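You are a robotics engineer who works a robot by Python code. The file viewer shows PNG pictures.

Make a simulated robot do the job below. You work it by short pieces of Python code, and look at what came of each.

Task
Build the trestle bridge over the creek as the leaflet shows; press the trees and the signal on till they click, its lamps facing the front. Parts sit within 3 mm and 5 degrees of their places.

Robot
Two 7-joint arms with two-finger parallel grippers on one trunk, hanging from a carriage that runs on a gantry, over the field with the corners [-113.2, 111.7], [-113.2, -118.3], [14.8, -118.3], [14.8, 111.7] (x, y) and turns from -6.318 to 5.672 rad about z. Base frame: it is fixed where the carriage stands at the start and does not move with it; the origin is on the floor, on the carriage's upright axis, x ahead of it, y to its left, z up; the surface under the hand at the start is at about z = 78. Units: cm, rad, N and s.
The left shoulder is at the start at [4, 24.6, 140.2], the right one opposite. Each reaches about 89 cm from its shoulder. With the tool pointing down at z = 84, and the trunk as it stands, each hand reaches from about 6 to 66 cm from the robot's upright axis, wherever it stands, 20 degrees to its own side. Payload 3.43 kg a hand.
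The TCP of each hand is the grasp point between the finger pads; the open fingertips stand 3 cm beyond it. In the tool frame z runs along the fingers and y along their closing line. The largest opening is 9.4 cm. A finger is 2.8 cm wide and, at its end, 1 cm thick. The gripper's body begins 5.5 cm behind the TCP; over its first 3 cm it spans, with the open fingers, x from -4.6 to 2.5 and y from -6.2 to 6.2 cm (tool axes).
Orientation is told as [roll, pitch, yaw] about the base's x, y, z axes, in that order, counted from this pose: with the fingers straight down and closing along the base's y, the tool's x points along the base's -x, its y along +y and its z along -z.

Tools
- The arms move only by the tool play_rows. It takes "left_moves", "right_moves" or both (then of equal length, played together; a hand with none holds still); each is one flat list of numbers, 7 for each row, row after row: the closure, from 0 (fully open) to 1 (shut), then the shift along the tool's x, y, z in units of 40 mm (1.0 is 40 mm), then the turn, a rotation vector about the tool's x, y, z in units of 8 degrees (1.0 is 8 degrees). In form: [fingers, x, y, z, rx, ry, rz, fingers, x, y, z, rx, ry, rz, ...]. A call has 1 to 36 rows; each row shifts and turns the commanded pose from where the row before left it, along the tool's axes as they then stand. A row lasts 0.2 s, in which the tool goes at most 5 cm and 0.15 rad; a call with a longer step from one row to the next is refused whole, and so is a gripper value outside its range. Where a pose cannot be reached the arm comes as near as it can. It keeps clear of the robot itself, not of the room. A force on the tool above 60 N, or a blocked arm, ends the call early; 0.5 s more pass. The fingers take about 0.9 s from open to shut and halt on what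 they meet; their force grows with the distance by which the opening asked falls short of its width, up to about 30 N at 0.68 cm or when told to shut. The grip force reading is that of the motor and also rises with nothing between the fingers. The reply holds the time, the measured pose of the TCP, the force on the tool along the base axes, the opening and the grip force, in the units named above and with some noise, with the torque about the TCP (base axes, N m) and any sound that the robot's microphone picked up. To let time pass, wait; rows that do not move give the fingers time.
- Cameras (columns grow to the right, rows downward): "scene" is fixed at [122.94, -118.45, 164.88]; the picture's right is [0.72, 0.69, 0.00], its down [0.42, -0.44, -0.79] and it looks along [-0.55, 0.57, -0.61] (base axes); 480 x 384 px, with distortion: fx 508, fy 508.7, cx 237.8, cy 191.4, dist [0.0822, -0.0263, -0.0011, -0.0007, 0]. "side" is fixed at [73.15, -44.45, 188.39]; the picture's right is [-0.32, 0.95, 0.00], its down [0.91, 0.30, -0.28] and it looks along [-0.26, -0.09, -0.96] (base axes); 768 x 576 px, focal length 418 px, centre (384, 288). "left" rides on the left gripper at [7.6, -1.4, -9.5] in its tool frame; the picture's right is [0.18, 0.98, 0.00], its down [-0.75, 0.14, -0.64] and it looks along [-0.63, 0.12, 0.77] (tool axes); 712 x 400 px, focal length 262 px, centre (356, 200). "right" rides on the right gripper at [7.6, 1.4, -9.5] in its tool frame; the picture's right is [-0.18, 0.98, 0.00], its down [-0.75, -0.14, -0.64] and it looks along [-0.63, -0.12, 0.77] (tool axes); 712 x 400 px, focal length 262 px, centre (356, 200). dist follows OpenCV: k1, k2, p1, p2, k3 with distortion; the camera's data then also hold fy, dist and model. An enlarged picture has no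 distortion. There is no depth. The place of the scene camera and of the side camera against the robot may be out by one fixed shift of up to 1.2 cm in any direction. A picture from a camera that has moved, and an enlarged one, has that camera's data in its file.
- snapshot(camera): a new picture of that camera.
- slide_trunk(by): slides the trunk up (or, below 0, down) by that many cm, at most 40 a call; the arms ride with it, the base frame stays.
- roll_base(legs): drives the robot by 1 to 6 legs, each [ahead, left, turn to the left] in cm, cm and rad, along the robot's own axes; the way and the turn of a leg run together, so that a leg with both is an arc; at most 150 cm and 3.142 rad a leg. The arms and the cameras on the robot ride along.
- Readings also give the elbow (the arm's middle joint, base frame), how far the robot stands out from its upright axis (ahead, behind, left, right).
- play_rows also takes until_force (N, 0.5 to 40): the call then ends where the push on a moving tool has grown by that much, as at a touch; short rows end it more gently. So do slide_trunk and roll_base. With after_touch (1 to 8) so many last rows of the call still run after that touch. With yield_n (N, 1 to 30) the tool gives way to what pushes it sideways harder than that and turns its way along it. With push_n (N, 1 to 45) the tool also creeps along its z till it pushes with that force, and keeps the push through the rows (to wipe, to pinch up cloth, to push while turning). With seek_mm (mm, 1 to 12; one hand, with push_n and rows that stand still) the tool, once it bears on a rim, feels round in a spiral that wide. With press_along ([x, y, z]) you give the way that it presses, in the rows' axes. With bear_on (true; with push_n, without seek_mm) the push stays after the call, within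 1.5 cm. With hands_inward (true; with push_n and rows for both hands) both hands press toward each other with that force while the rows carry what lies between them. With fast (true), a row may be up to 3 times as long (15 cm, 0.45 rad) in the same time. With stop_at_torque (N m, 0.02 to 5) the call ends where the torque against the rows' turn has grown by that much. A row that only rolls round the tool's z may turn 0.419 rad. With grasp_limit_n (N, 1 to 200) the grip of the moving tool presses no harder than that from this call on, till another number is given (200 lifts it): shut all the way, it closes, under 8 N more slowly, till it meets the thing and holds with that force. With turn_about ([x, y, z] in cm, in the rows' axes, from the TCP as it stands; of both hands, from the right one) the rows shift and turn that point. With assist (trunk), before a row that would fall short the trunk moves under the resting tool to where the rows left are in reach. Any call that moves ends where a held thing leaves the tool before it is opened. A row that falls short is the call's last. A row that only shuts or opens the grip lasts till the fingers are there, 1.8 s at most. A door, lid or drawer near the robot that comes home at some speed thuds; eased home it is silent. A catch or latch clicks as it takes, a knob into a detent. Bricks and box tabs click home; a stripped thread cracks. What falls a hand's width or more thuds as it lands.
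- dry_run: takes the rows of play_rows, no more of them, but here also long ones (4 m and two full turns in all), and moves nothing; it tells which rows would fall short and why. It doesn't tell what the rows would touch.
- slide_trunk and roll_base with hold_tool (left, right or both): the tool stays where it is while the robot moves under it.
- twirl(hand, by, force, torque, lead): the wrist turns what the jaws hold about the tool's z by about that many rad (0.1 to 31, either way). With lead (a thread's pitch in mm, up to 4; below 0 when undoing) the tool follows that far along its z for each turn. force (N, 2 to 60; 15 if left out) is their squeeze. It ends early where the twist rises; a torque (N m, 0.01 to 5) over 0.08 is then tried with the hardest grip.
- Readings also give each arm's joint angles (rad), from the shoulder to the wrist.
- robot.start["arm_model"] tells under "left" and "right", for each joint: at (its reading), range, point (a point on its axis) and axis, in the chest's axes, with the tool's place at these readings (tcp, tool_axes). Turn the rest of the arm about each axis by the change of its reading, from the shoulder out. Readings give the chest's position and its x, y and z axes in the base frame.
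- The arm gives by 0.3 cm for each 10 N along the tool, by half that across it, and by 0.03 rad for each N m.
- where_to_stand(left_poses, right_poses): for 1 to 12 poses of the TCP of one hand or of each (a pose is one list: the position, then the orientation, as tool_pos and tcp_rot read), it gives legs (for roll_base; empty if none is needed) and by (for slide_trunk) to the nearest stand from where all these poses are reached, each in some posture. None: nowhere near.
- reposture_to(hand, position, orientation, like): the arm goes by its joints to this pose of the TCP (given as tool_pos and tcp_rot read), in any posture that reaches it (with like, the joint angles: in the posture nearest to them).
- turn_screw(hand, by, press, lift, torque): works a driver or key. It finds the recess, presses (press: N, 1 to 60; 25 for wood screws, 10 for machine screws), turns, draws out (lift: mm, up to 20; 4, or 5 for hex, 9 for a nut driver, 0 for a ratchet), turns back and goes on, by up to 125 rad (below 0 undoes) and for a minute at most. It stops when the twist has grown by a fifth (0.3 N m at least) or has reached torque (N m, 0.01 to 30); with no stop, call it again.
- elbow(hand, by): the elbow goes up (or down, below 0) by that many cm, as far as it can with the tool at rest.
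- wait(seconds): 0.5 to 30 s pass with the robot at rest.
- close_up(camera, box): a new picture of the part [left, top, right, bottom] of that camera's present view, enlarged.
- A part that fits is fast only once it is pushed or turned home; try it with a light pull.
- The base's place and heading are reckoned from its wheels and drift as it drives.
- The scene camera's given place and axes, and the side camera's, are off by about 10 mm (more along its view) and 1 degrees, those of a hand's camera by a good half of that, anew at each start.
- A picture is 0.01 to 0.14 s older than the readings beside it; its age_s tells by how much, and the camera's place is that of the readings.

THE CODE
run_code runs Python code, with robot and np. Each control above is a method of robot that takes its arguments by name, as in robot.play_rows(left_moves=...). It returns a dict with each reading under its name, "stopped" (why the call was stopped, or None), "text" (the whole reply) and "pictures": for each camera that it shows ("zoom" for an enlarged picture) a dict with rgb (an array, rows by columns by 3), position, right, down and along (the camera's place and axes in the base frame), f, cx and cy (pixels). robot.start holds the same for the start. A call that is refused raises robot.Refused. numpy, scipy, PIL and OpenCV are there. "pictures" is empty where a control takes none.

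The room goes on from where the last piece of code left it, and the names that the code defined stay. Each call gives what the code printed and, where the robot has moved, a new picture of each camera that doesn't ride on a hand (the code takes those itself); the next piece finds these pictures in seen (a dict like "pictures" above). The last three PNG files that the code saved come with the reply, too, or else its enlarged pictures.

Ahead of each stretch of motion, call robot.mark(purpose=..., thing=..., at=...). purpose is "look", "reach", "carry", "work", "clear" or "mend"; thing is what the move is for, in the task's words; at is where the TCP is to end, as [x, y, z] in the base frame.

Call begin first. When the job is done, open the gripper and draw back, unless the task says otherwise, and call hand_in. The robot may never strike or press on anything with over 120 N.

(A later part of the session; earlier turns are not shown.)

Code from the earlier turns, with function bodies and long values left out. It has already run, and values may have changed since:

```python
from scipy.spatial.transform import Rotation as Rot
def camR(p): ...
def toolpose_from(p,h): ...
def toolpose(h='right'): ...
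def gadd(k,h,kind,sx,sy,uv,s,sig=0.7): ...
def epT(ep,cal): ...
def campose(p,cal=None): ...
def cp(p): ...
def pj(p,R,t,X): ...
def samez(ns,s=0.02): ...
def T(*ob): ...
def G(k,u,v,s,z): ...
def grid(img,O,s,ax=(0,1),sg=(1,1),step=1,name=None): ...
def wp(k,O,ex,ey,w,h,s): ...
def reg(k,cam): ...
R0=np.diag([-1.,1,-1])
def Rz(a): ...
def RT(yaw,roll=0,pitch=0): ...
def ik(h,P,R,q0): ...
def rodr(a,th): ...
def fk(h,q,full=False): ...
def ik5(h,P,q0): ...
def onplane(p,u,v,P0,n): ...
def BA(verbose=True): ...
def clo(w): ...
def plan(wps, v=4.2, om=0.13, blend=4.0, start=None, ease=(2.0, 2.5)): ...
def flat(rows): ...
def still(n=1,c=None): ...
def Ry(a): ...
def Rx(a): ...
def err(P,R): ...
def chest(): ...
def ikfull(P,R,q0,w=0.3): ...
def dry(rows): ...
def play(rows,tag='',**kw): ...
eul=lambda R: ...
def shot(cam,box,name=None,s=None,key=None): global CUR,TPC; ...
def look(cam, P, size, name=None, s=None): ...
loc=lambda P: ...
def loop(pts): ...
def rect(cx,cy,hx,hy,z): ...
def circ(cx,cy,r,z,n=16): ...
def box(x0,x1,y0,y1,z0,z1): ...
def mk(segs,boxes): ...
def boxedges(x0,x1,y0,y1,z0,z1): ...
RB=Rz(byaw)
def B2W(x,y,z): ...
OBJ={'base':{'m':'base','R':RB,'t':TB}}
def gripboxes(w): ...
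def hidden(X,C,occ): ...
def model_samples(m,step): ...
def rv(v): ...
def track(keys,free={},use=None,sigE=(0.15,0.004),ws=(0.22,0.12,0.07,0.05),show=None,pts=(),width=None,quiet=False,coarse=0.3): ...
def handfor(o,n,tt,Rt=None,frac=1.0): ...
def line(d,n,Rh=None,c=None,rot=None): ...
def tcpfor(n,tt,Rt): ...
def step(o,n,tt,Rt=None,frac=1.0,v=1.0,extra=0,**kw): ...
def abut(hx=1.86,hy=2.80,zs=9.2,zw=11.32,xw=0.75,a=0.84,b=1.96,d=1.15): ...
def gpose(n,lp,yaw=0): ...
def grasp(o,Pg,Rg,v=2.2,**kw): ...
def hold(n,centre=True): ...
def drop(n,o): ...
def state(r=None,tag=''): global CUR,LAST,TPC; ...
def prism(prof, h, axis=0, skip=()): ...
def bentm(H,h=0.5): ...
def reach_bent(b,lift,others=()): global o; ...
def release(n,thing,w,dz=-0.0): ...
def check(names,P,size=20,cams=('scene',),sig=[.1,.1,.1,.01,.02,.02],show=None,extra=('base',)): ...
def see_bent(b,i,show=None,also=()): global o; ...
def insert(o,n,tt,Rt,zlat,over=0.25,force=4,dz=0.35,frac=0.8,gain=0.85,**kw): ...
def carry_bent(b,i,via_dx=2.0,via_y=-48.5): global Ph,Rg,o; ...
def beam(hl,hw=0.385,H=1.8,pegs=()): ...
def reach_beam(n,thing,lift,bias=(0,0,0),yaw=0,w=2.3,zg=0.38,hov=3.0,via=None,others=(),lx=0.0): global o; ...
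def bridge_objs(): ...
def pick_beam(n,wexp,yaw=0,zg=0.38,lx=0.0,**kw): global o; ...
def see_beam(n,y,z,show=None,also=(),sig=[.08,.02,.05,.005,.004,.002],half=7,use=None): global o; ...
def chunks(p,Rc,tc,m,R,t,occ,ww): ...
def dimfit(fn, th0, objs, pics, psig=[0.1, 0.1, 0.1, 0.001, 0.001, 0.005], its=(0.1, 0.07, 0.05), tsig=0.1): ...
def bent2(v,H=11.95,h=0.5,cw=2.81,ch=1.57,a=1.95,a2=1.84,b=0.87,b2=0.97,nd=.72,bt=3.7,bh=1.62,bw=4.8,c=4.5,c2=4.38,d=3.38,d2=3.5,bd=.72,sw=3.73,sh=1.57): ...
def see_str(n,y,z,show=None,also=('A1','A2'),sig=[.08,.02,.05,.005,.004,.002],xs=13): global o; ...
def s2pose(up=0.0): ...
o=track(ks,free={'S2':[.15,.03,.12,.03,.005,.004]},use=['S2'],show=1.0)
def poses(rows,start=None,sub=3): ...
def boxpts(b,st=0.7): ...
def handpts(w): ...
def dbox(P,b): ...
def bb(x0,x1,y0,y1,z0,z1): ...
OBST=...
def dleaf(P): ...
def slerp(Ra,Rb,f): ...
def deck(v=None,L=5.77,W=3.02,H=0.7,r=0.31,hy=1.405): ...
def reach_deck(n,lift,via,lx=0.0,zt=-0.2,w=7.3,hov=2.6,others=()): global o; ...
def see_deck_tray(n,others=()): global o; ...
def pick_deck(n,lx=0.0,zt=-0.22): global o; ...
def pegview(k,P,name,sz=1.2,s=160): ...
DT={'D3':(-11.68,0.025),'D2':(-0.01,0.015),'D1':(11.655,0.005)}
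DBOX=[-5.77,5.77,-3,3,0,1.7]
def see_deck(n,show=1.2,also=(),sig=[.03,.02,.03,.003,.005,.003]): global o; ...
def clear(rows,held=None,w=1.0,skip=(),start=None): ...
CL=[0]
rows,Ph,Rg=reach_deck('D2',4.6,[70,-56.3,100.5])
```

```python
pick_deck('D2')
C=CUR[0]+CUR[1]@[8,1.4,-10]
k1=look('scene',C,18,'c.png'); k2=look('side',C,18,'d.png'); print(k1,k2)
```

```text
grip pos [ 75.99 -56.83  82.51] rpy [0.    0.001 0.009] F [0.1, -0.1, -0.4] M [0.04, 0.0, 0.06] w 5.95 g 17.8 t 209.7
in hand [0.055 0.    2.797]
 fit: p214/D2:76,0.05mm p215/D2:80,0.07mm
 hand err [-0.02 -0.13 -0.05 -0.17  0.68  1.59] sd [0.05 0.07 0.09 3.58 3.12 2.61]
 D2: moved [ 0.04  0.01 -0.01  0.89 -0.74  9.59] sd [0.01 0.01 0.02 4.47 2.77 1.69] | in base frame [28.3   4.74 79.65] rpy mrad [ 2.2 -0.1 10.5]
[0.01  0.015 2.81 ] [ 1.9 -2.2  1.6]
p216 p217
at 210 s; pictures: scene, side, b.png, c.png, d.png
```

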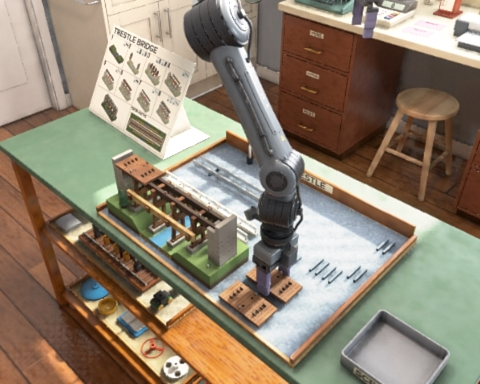

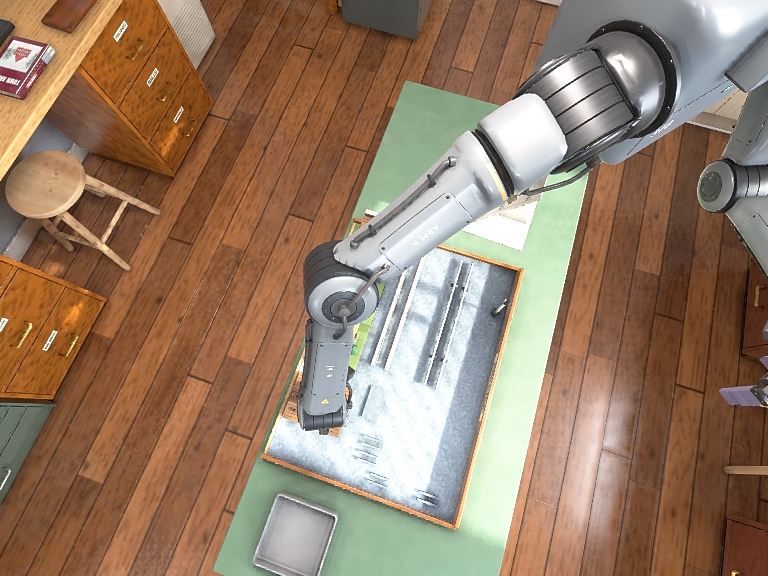

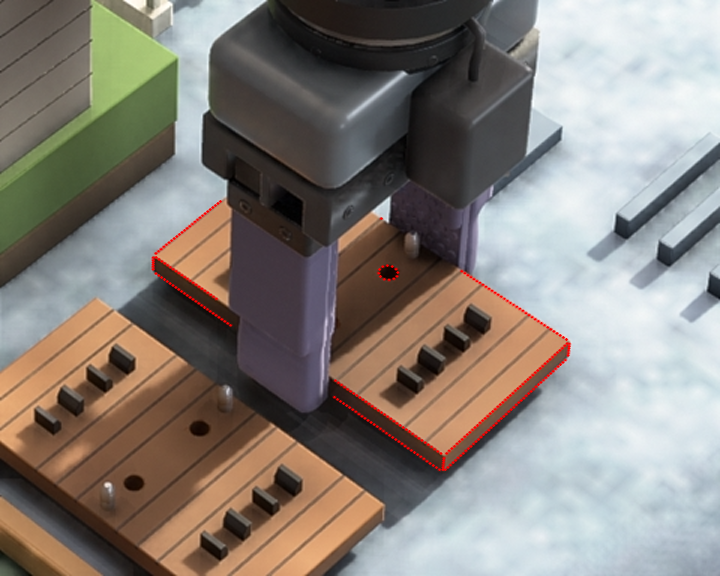

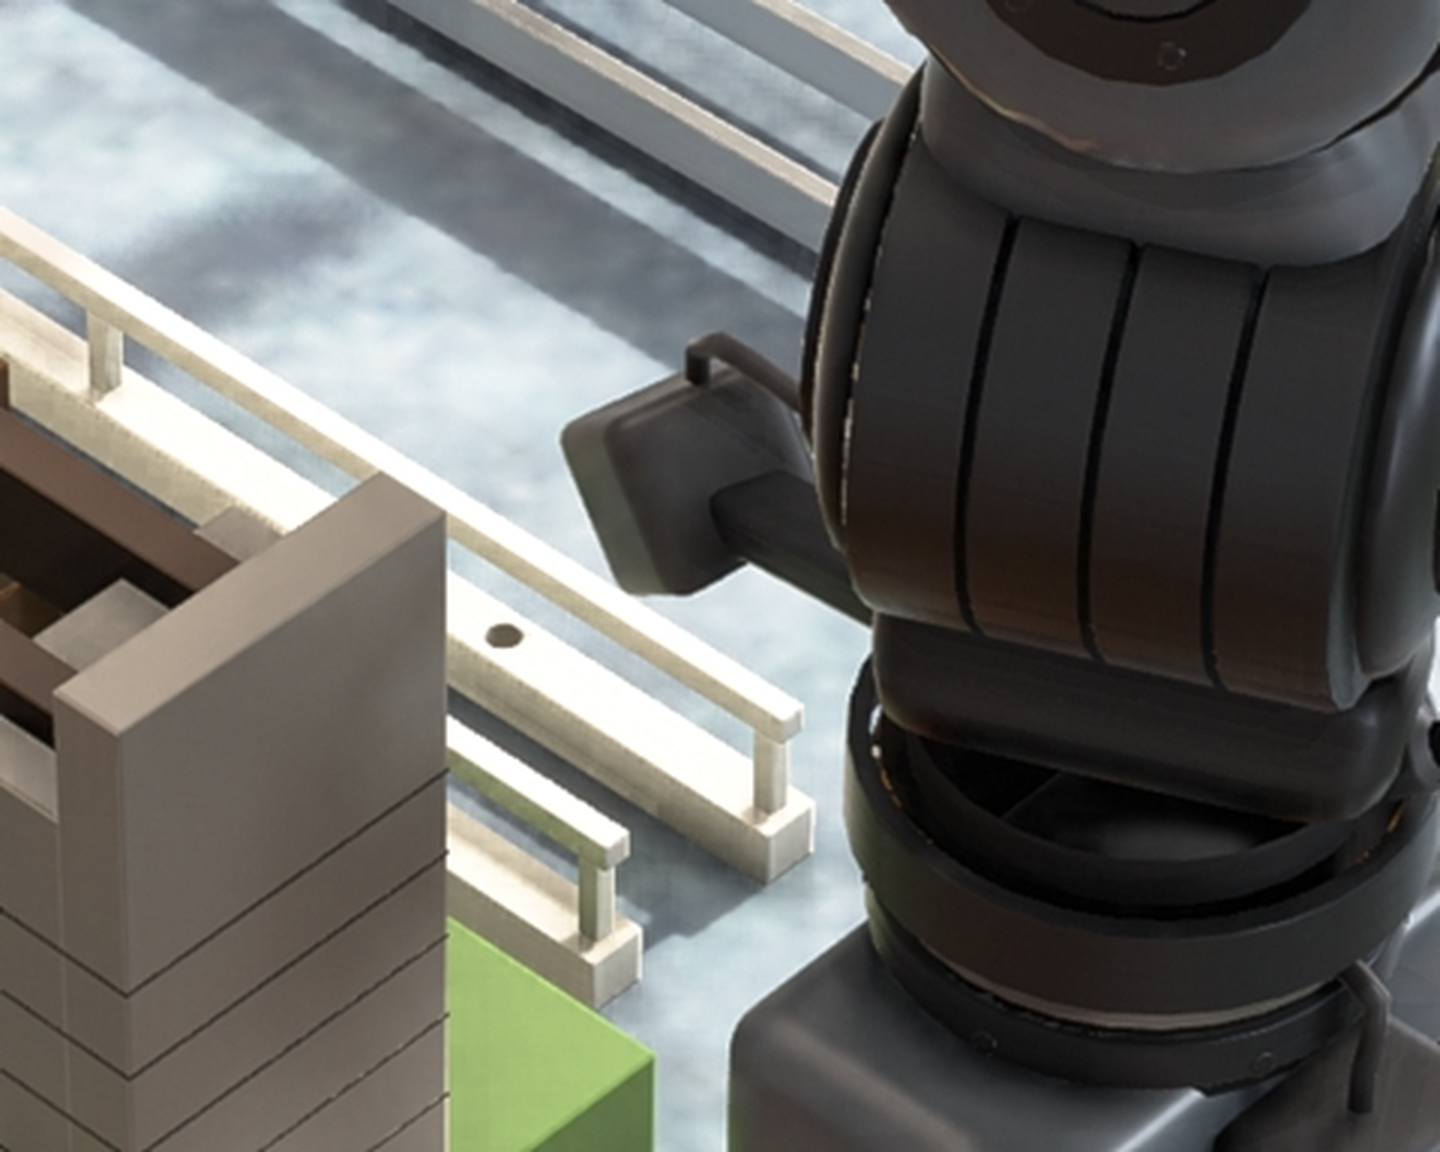

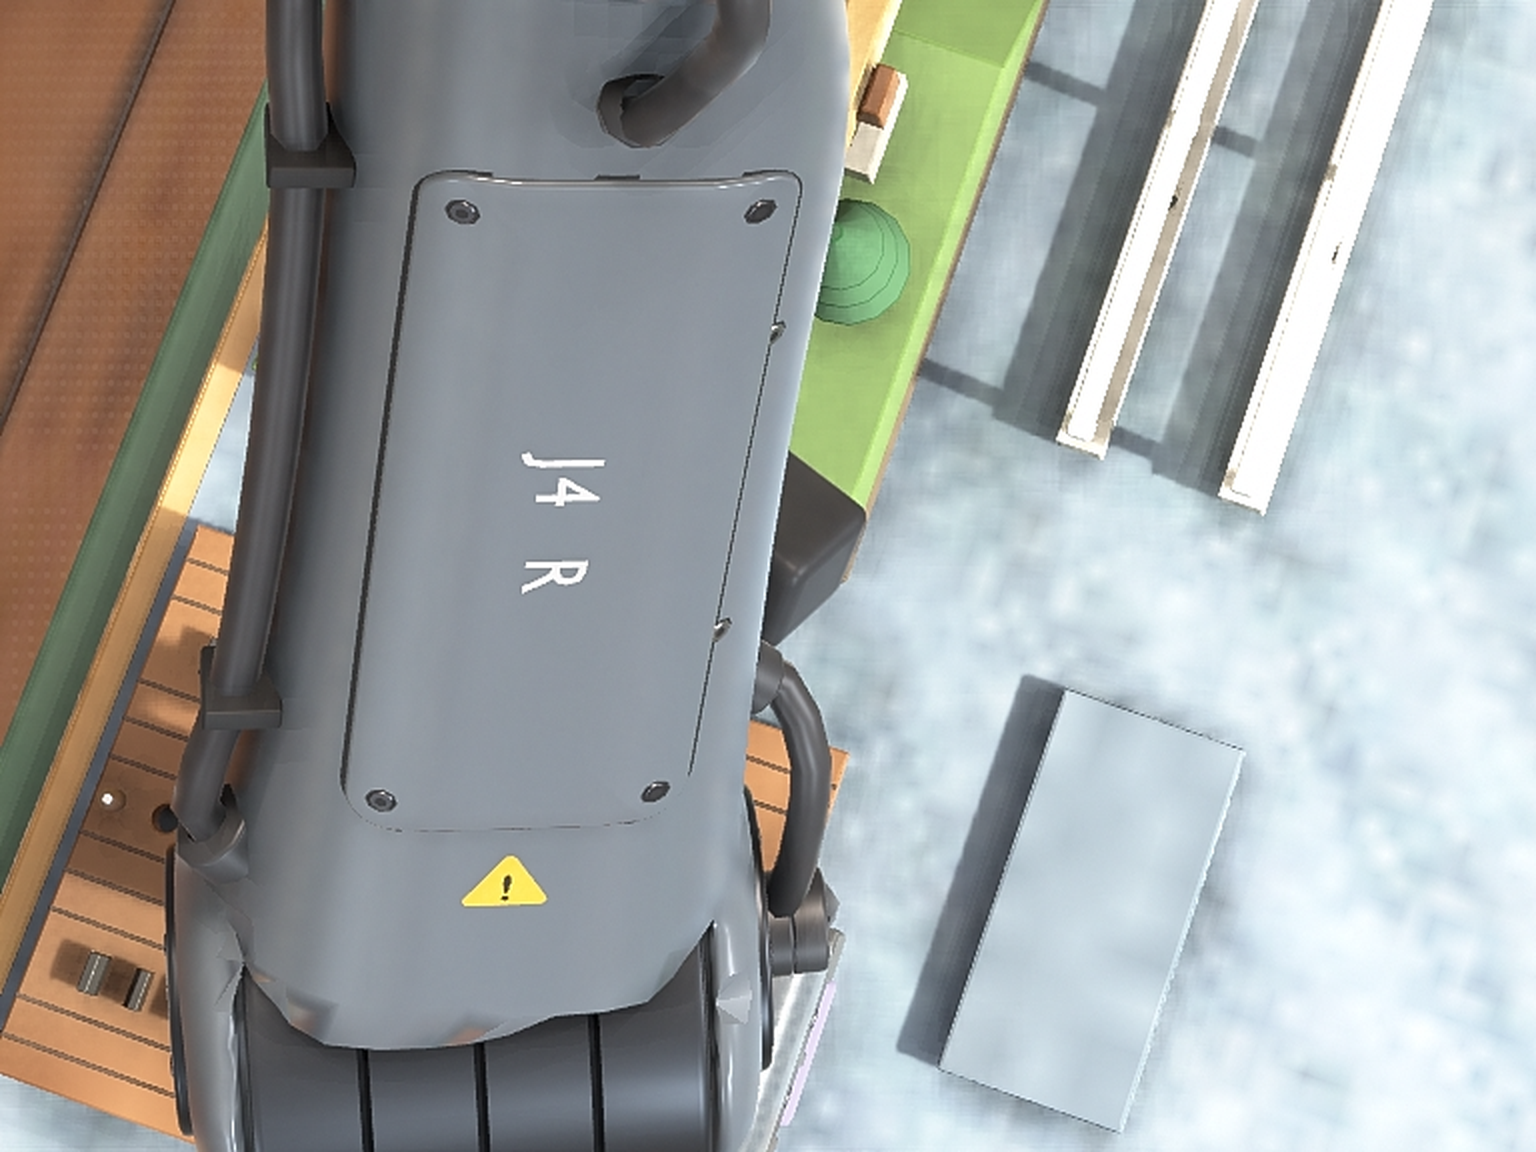

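```python
for z in (92,93,94): print([np.round((G('p217',u,v,2,z)-o['hand'][0])@o['hand'][1],2) for u,v in ((863,512),(790,452))], np.round((G('p216',560,435,3,z)-o['hand'][0])@o['hand'][1],2))
OBST['decks']=bb(-17.5,17.5,-3,3,93,94.7)
Ph,Rh=tcpfor('D2',B2W(DT['D2'][0]+0.15,DT['D2'][1]+0.12,94.9),RB)
wps=[(CUR[0]+[0,0.5,7],),([73,-55.0,99.8],Rh),(Ph+[3,1.2,1.8],),(Ph,)]
rows=plan(wps,blend=[3,5,2.0]); print(len(rows)); clear(rows,('D2',DBOX),w=6,skip=('caps','decks')); assert CL[0]>1
robot.mark(purpose='carry',thing='deck panel',at=(Ph-[0,0,1.9]).round(1).tolist())
play(rows); err(Ph,Rh); print(LAST['right_joint angles'])
see_deck('D2',also=('D3',))
```

```text
[array([ 9.69,  2.78, -9.52]), array([10.31,  1.12, -9.52])] [11.71  2.62 -9.51]
[array([  9.62,   2.88, -10.52]), array([ 10.23,   1.23, -10.52])] [ 10.91   1.75 -10.52]
[array([  9.55,   2.98, -11.52]), array([ 10.15,   1.34, -11.52])] [ 10.11   0.87 -11.52]
13
hand {'A2': (1.8, 0.3), 'tree2': (4.3, 0.0)}
D2 {'A2': (0.8, 5.3)}
Traceback (most recent call last):
  File "code109", line 6, in <module>
    rows=plan(wps,blend=[3,5,2.0]); print(len(rows)); clear(rows,('D2',DBOX),w=6,skip=('caps','decks')); assert CL[0]>1
                                                                                                                ^^^^^^^
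AssertionError
at 210 s; pictures: none, as the robot has not moved
```

```python
def handpts(w):
    h=w/2; return np.vstack([boxpts(b) for b in [[-1.4,1.4,h,h+1,0,3],[-1.4,1.4,-h-1,-h,0,3],[-1.45,1.45,h,h+1.45,-5.5,0.1],[-1.45,1.45,-h-1.45,-h,-5.5,0.1],[-2.4,2.4,-max(4.7,h+1.5),max(4.7,h+1.5),-10.5,-5.5],[-4.6,-2.4,-1.7,1.7,-9.5,-5.5],[-3.2,3.2,-3.2,3.2,-17,-10.5],[6.2,10.7,-0.3,3.1,-12.5,-8.6]]])
wps=[(CUR[0]+[0,1.0,7],),([73.5,-53.5,100.3],Rh),(Ph+[3,1.5,2.2],),(Ph,)]
rows=plan(wps,blend=[3,5,2.0]); print(len(rows)); clear(rows,('D2',DBOX),w=6,skip=('caps','decks')); assert CL[0]>1.3
robot.mark(purpose='carry',thing='deck panel',at=(Ph-[0,0,1.9]).round(1).tolist())
play(rows); err(Ph,Rh); print(LAST['right_joint angles'])
see_deck('D2',also=('D3',))
```

```text
13
hand {'A2': (1.7, 0.0), 'tree2': (3.8, 0.0)}
D2 {'A2': (2.1, 5.3)}
 pos [ 47.72 -61.75  97.72] rpy [-0.001  0.006 -0.005] F [0.4, -0.1, -0.2] M [0.02, -0.04, -0.03] w 5.95 g 17.8 t 212.9
  err pos [-0.101 -0.158  0.013] rot mrad [ 0.5  4.2 -4.4]
[-0.712, 1.702, -1.396, 2.032, 0.56, -0.293, 2.314]
 fit: p218/base:3,0.36mm p218/B1:26,0.17mm p218/G1:3,0.13mm p218/G2:17,0.25mm p218/S1:8,0.18mm p218/S2:5,0.27mm p218/D3:19,0.14mm p218/D2:80,0.09mm p219/base:45,0.26mm p219/A2:2,0.13mm p219/B1:55,0.12mm p219/B2:48,0.17mm p219/B3:64,0.11mm p219/B4:41,0.14mm p219/G1:87,0.29mm p219/G2:9,0.08mm p219/S1:49,0.07mm p219/S2:85,0.13mm p219/D3:47,0.09mm p219/D2:91,0.15mm
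 hand err [-0.11  0.09 -0.07 -5.83 -0.68 -0.31] sd [0.01 0.01 0.02 1.73 1.4  1.56]
 D2: moved [0.   0.   0.02 3.36 0.91 0.78] sd [0.01 0.01 0.02 2.41 2.1  1.46] | in base frame [-0.08  0.05 94.86] rpy mrad [-2.   4.4 -4. ]
 D3: moved [ 0.02 -0.    0.01  0.02 -0.1  -0.88] sd [0.01 0.01 0.01 1.91 0.97 1.67] | in base frame [-11.68   0.04  93.02] rpy mrad [ 3.6 -0.5  2.9]
  off target [-0.07  0.04]
at 213 s; pictures: scene, side, a.png, b.png
```

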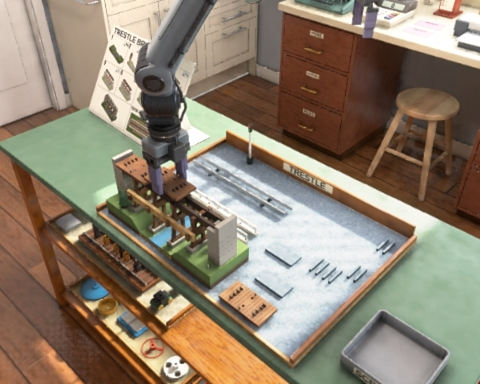

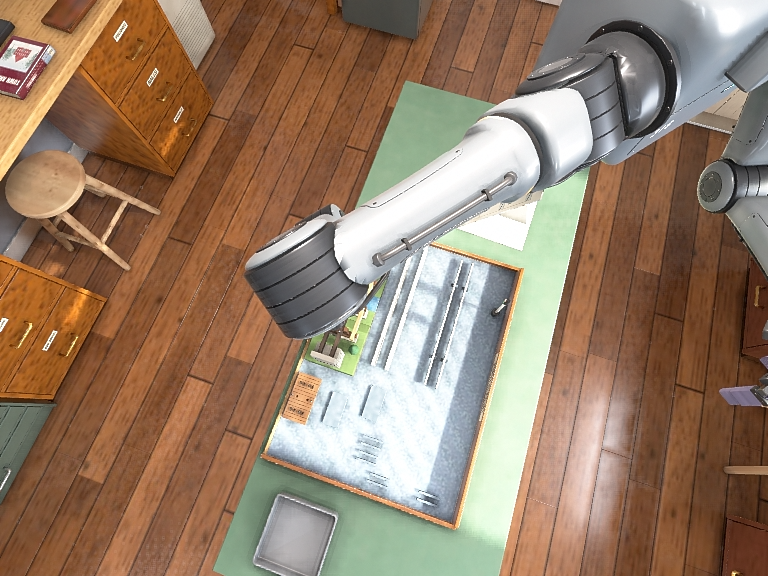

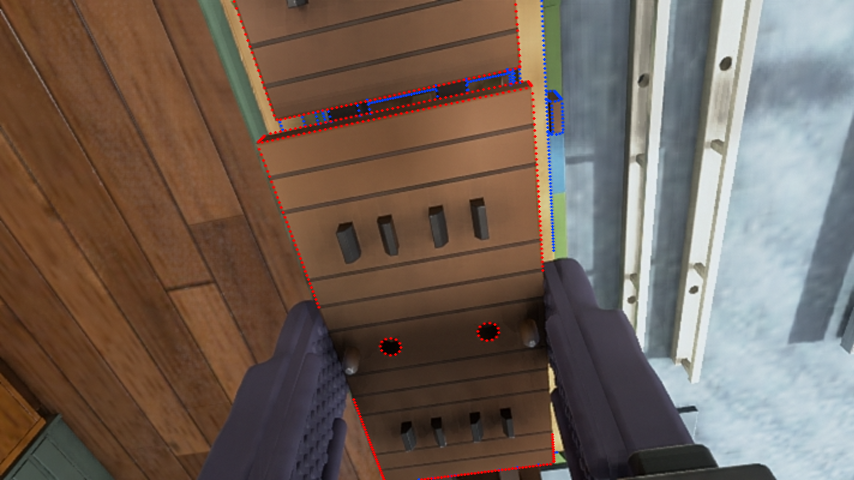

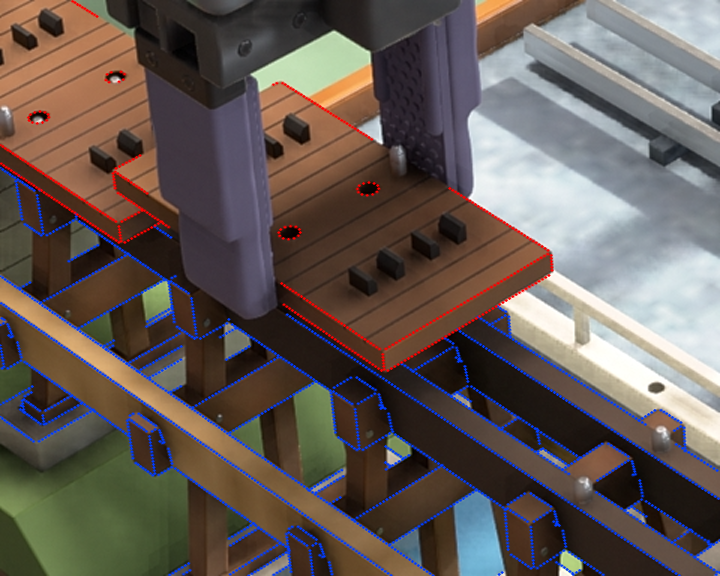

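```python
r=step(o,'D2',B2W(DT['D2'][0]+0.02,DT['D2'][1],93.95),RB@Rz(0.003),frac=0.6,v=0.6,until_force=2.5)
see_deck('D2')
```

```text
pos [ 47.83 -61.68  96.86] rpy [-0.002  0.007 -0.007] F [0.8, 0.1, -0.1] M [0.02, 0.01, 0.0] w 5.95 g 18.3 t 213.7
  asked [ 0.079 -0.042 -0.91 ] [ 1.2 -2.6  4.2] reported [ 0.112  0.07  -0.864] [-0.5  0.6 -2.1] q [-0.703, 1.682, -1.384, 2.009, 0.538, -0.291, 2.321]
 fit: p220/base:3,0.06mm p220/B1:28,0.18mm p220/G1:4,0.23mm p220/G2:16,0.25mm p220/S1:4,0.24mm p220/S2:4,0.29mm p220/D3:19,0.08mm p220/D2:83,0.07mm p221/base:43,0.24mm p221/A2:2,0.13mm p221/B1:50,0.10mm p221/B2:48,0.16mm p221/B3:51,0.09mm p221/B4:42,0.14mm p221/G1:87,0.27mm p221/G2:9,0.08mm p221/S1:46,0.07mm p221/S2:70,0.12mm p221/D3:45,0.06mm p221/D2:91,0.09mm
 hand err [-0.1  -0.07 -0.06 -0.18 -2.71 -0.62] sd [0.01 0.01 0.02 1.57 1.26 1.49]
 D2: moved [-0.01 -0.01  0.02  0.95  0.18  2.27] sd [0.01 0.01 0.02 2.31 2.02 1.38] | in base frame [ 0.04 -0.02 94.03] rpy mrad [ 4.2  3.1 -4.1]
  off target [ 0.05 -0.04]
at 214 s; pictures: scene, side, a.png, b.png
```

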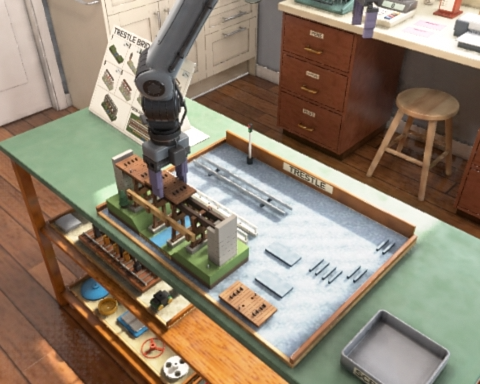

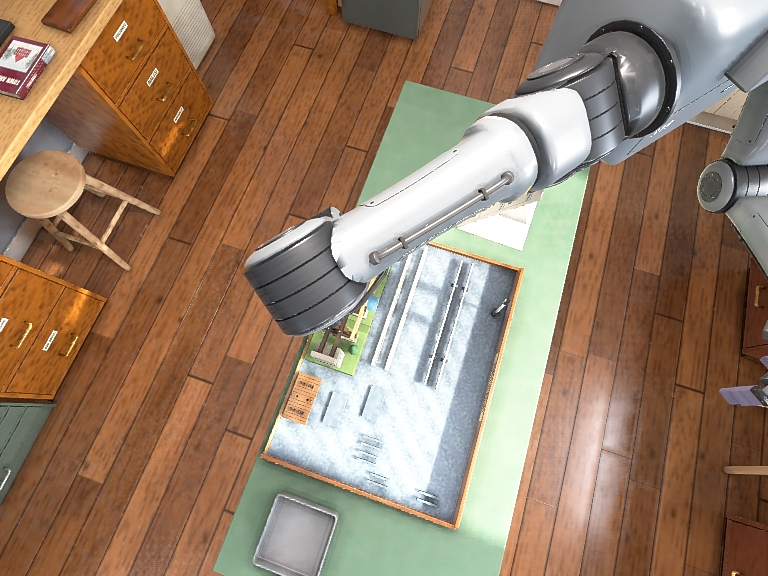

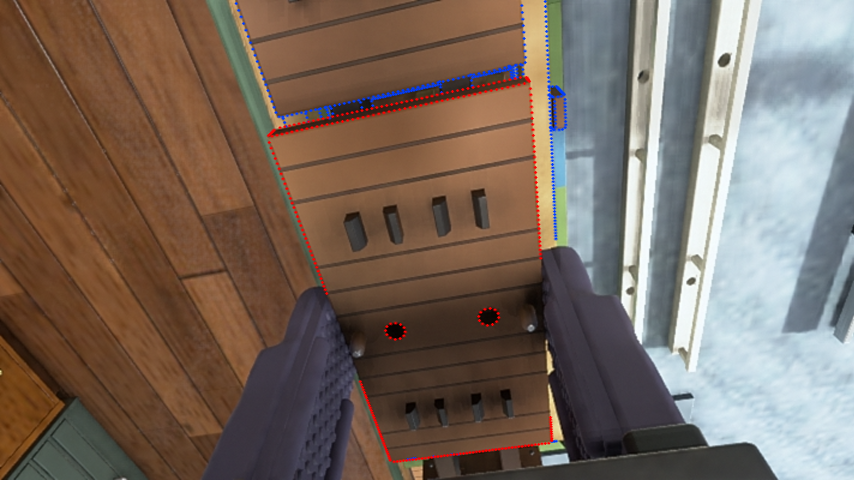

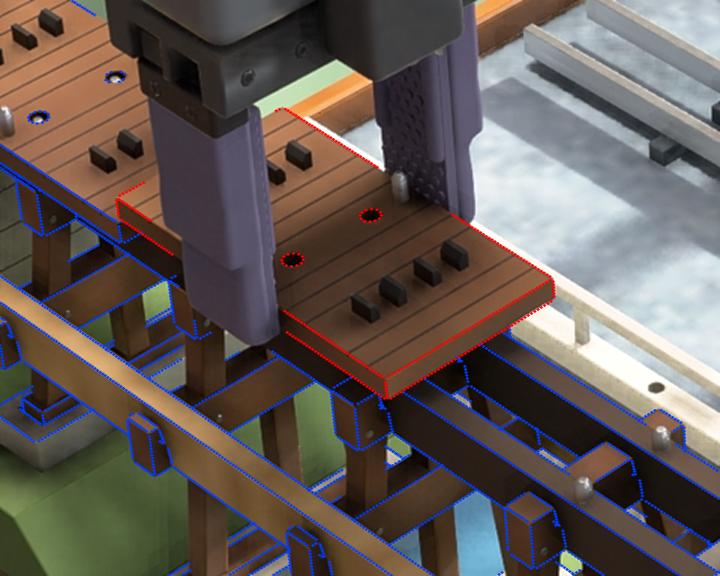

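```python
r=insert(o,'D2',B2W(DT['D2'][0],DT['D2'][1],93.03),RB@Rz(0.003),93.8,force=4,gain=0.8,frac=0.7,dz=0.25)
see_deck('D2')
```

```text
aim [-0.    0.01]
insert pos [ 47.85 -61.56  95.92] rpy [-0.008  0.     0.002] F [0.1, 0.5, 0.3] M [0.0, 0.01, 0.01] w 5.95 g 17.9 t 215.6 | stopped in row 6 (right hand): the force on the tool changed by as much as was asked; the commanded pose now l
 fit: p222/B1:19,0.21mm p222/B4:5,0.13mm p222/G1:5,0.28mm p222/G2:15,0.13mm p222/S2:6,0.43mm p222/D3:19,0.06mm p222/D2:80,0.09mm p223/base:43,0.25mm p223/A2:2,0.13mm p223/B1:43,0.12mm p223/B2:48,0.15mm p223/B3:46,0.11mm p223/B4:41,0.13mm p223/G1:87,0.25mm p223/G2:11,0.08mm p223/S1:41,0.23mm p223/S2:59,0.38mm p223/D3:42,0.08mm p223/D2:87,0.10mm
 hand err [-0.15 -0.08 -0.12 -1.48 -1.41  0.86] sd [0.01 0.01 0.02 1.98 1.93 1.27]
 D2: moved [-0.01  0.01 -0.01  1.68  1.86 -0.59] sd [0.01 0.01 0.02 2.36 2.15 1.47] | in base frame [ 0.01  0.07 93.02] rpy mrad [-1.4 -0.6  5.7]
  off target [0.02 0.06]
at 216 s; pictures: scene, side, a.png, b.png
```

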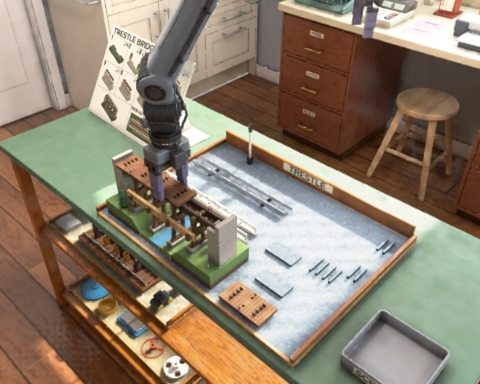

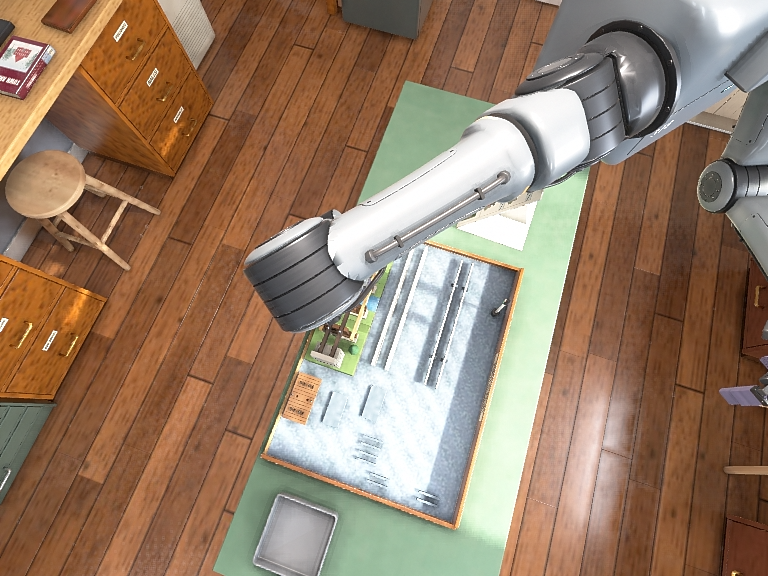

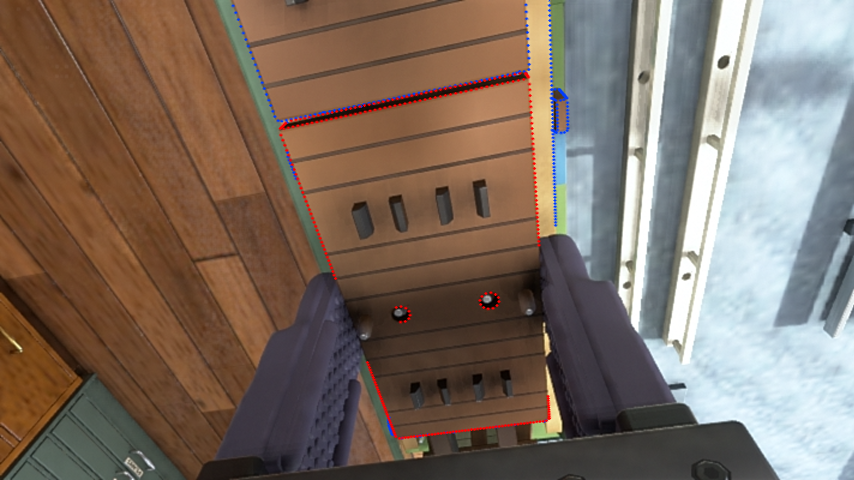

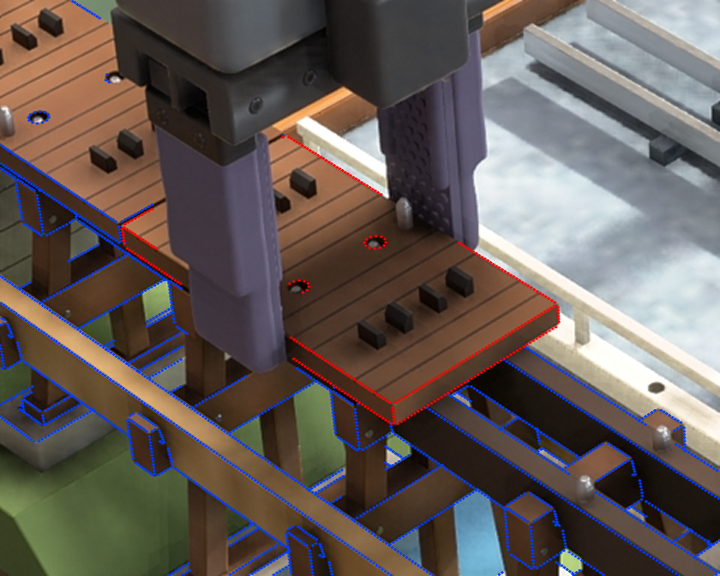

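```python
release('D2','deck panel',7.3)
rows,Ph,Rg=reach_deck('D1',4.6,[79,-64.5,100.0],lx=2.15,zt=-0.15)
assert CL[0]>1.0
play(rows); err(Ph,Rg); print(LAST['right_joint angles'])
see_deck_tray('D1'); print(o['hand'][0],Ph)
k=shot('right',[0,0,712,400],'c.png')
```

```text
open pos [ 47.85 -61.56  95.92] rpy [-0.008  0.     0.002] F [0.2, -0.1, 0.1] M [-0.01, -0.03, 0.04] w 7.28 g 0.1 t 216.4
14
hand {'A2': (1.3, 14.0), 'decks': (0.5, 0.0)}
Traceback (most recent call last):
  File "code113", line 4, in <module>
    assert CL[0]>1.0
           ^^^^^^^^^
AssertionError
at 216 s; pictures: scene, side
```

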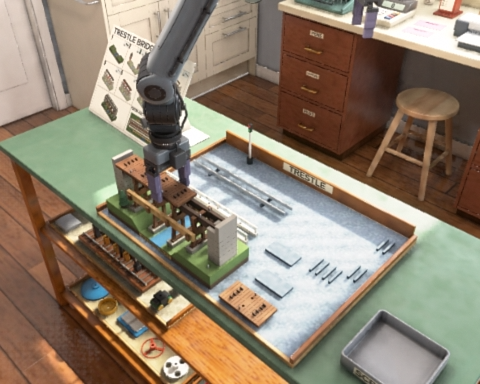

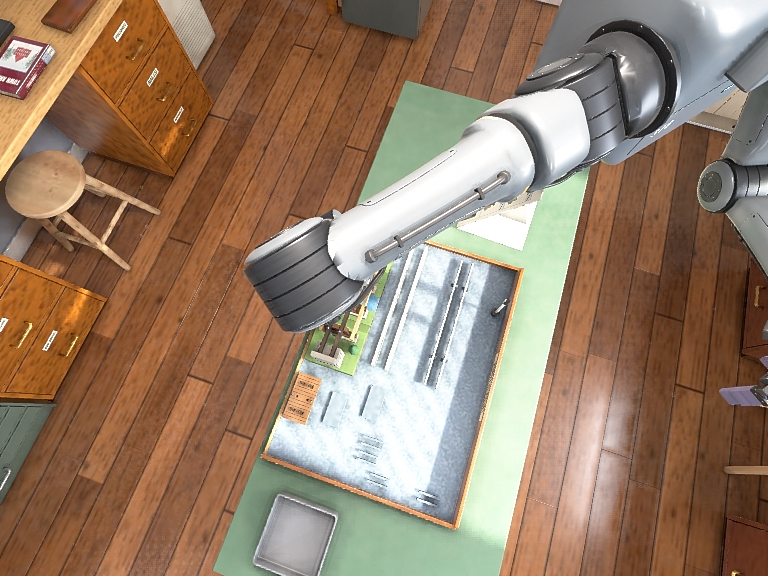

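```python
play(rows); err(Ph,Rg); print(LAST['right_joint angles'])
see_deck_tray('D1'); print(o['hand'][0],Ph)
k=look('scene',[68,-63,93],20,'c.png')
```

```text
pos [ 78.14 -65.29  85.19] rpy [ 0.003 -0.001  0.003] F [0.6, -0.3, -0.2] M [-0.01, -0.01, 0.02] w 7.28 g 0.0 t 219.7
  err pos [0.046 0.226 0.032] rot mrad [ 3.2 -1.1  2.4]
[-0.213, 1.201, -0.867, 0.689, -0.489, 0.433, 1.981]
 fit: p224/D1:78,0.05mm p225/D1:84,0.07mm
 hand err [ 0.06 -0.23  0.   -0.66  0.57  0.09] sd [0.02 0.02 0.02 3.7  3.12 1.98]
 D1: moved [ 0.01 -0.   -0.   -0.   -0.    0.08] sd [0.01 0.01 0.01 0.   0.   1.29] | in base frame [28.27 -3.85 79.71] rpy mrad [ 1.5  0.1 -0.5]
[ 78.196 -65.521  85.197] [ 78.09  -65.521  85.162]
at 220 s; pictures: scene, side, a.png, b.png, c.png
```

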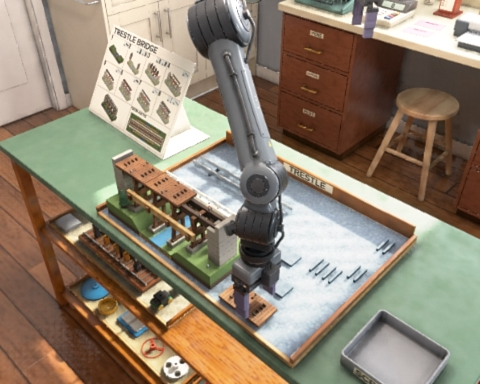

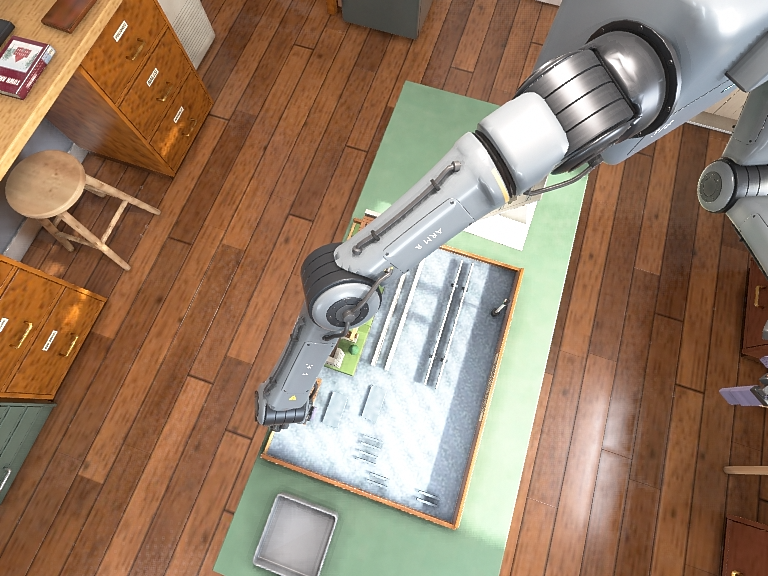

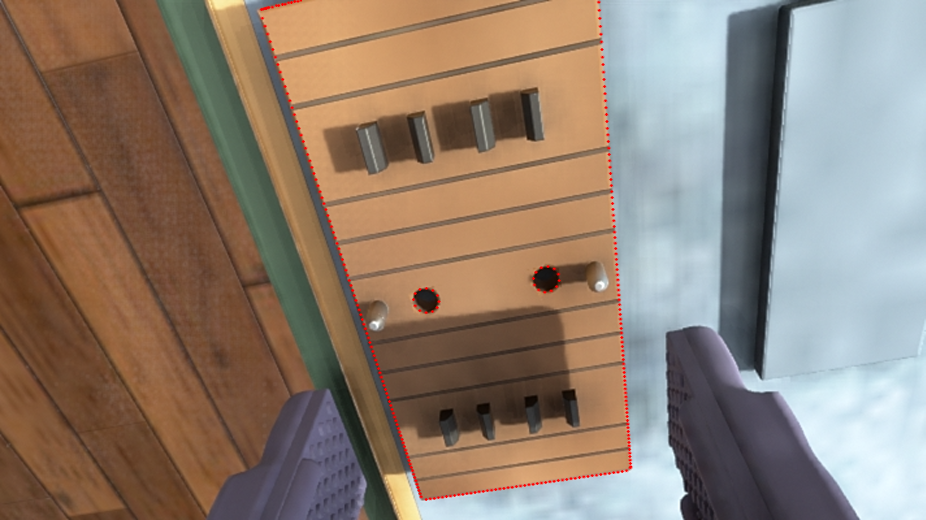

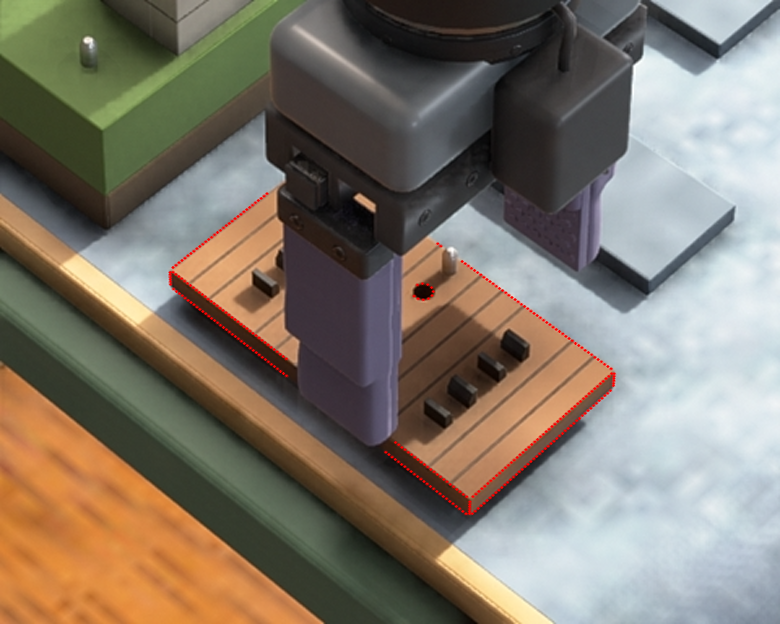

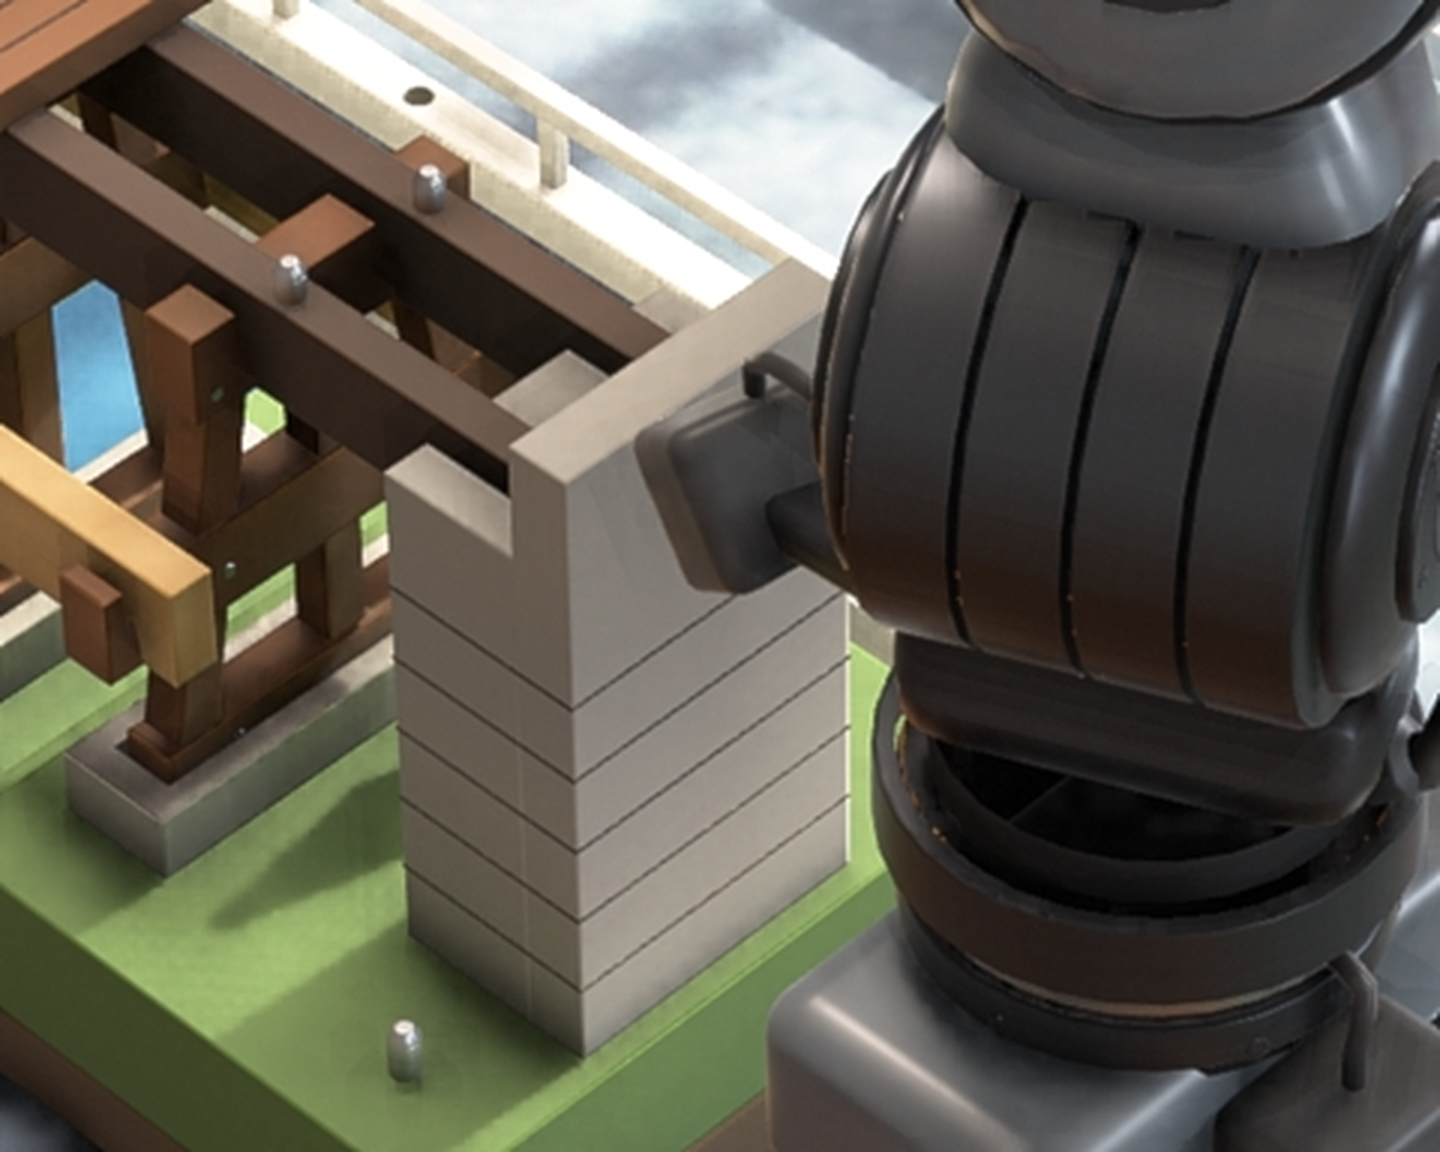

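```python
def pick_deck(n,lx=0.0,zt=-0.22,**kw):
    global o
    Pg,Rg=gpose(n,[lx,0,zt+3.0]); grasp(o,Pg,Rg,v=1.6,**kw); c=OBJ[n]['t'].copy()
    if abs(LAST['right_grip_width']-5.96)>0.15: print('NOT GRIPPED'); return
    hold(n)
    ks=[look('right',c+[-1+lx,0,0.7],20),look('scene',c+[0,0,1],22)]
    o=track(ks,free={n:[.12,.04,.12,.01,.01,.005]},use=[n],show=1.2); print(OBJ[n]['t'],np.round(Rot.from_matrix(R0@OBJ[n]['R']).as_rotvec()*1e3,1))
pick_deck('D1',lx=2.2,zt=-0.14,until_force=6)
```

```text
grip pos [ 78.09 -65.36  82.5 ] rpy [ 0.005 -0.     0.002] F [1.2, -0.5, 0.1] M [-0.01, 0.0, -0.03] w 5.92 g 16.0 t 222.6
in hand [2.143 0.    2.784]
 fit: p227/D1:52,0.05mm p228/D1:62,0.06mm
 hand err [ 0.04 -0.12 -0.09  0.22 -0.8   2.57] sd [0.06 0.06 0.1  3.72 3.34 2.91]
 D1: moved [-0.08  0.01  0.04  0.42 -3.72  2.99] sd [0.03 0.01 0.03 5.21 3.42 2.46] | in base frame [28.23 -3.79 79.67] rpy mrad [ 2.1 -4.4  5.1]
[2.22  0.008 2.741] [-3.1 -3.3  1.6]
at 223 s; pictures: scene, side, a.png, b.png
```

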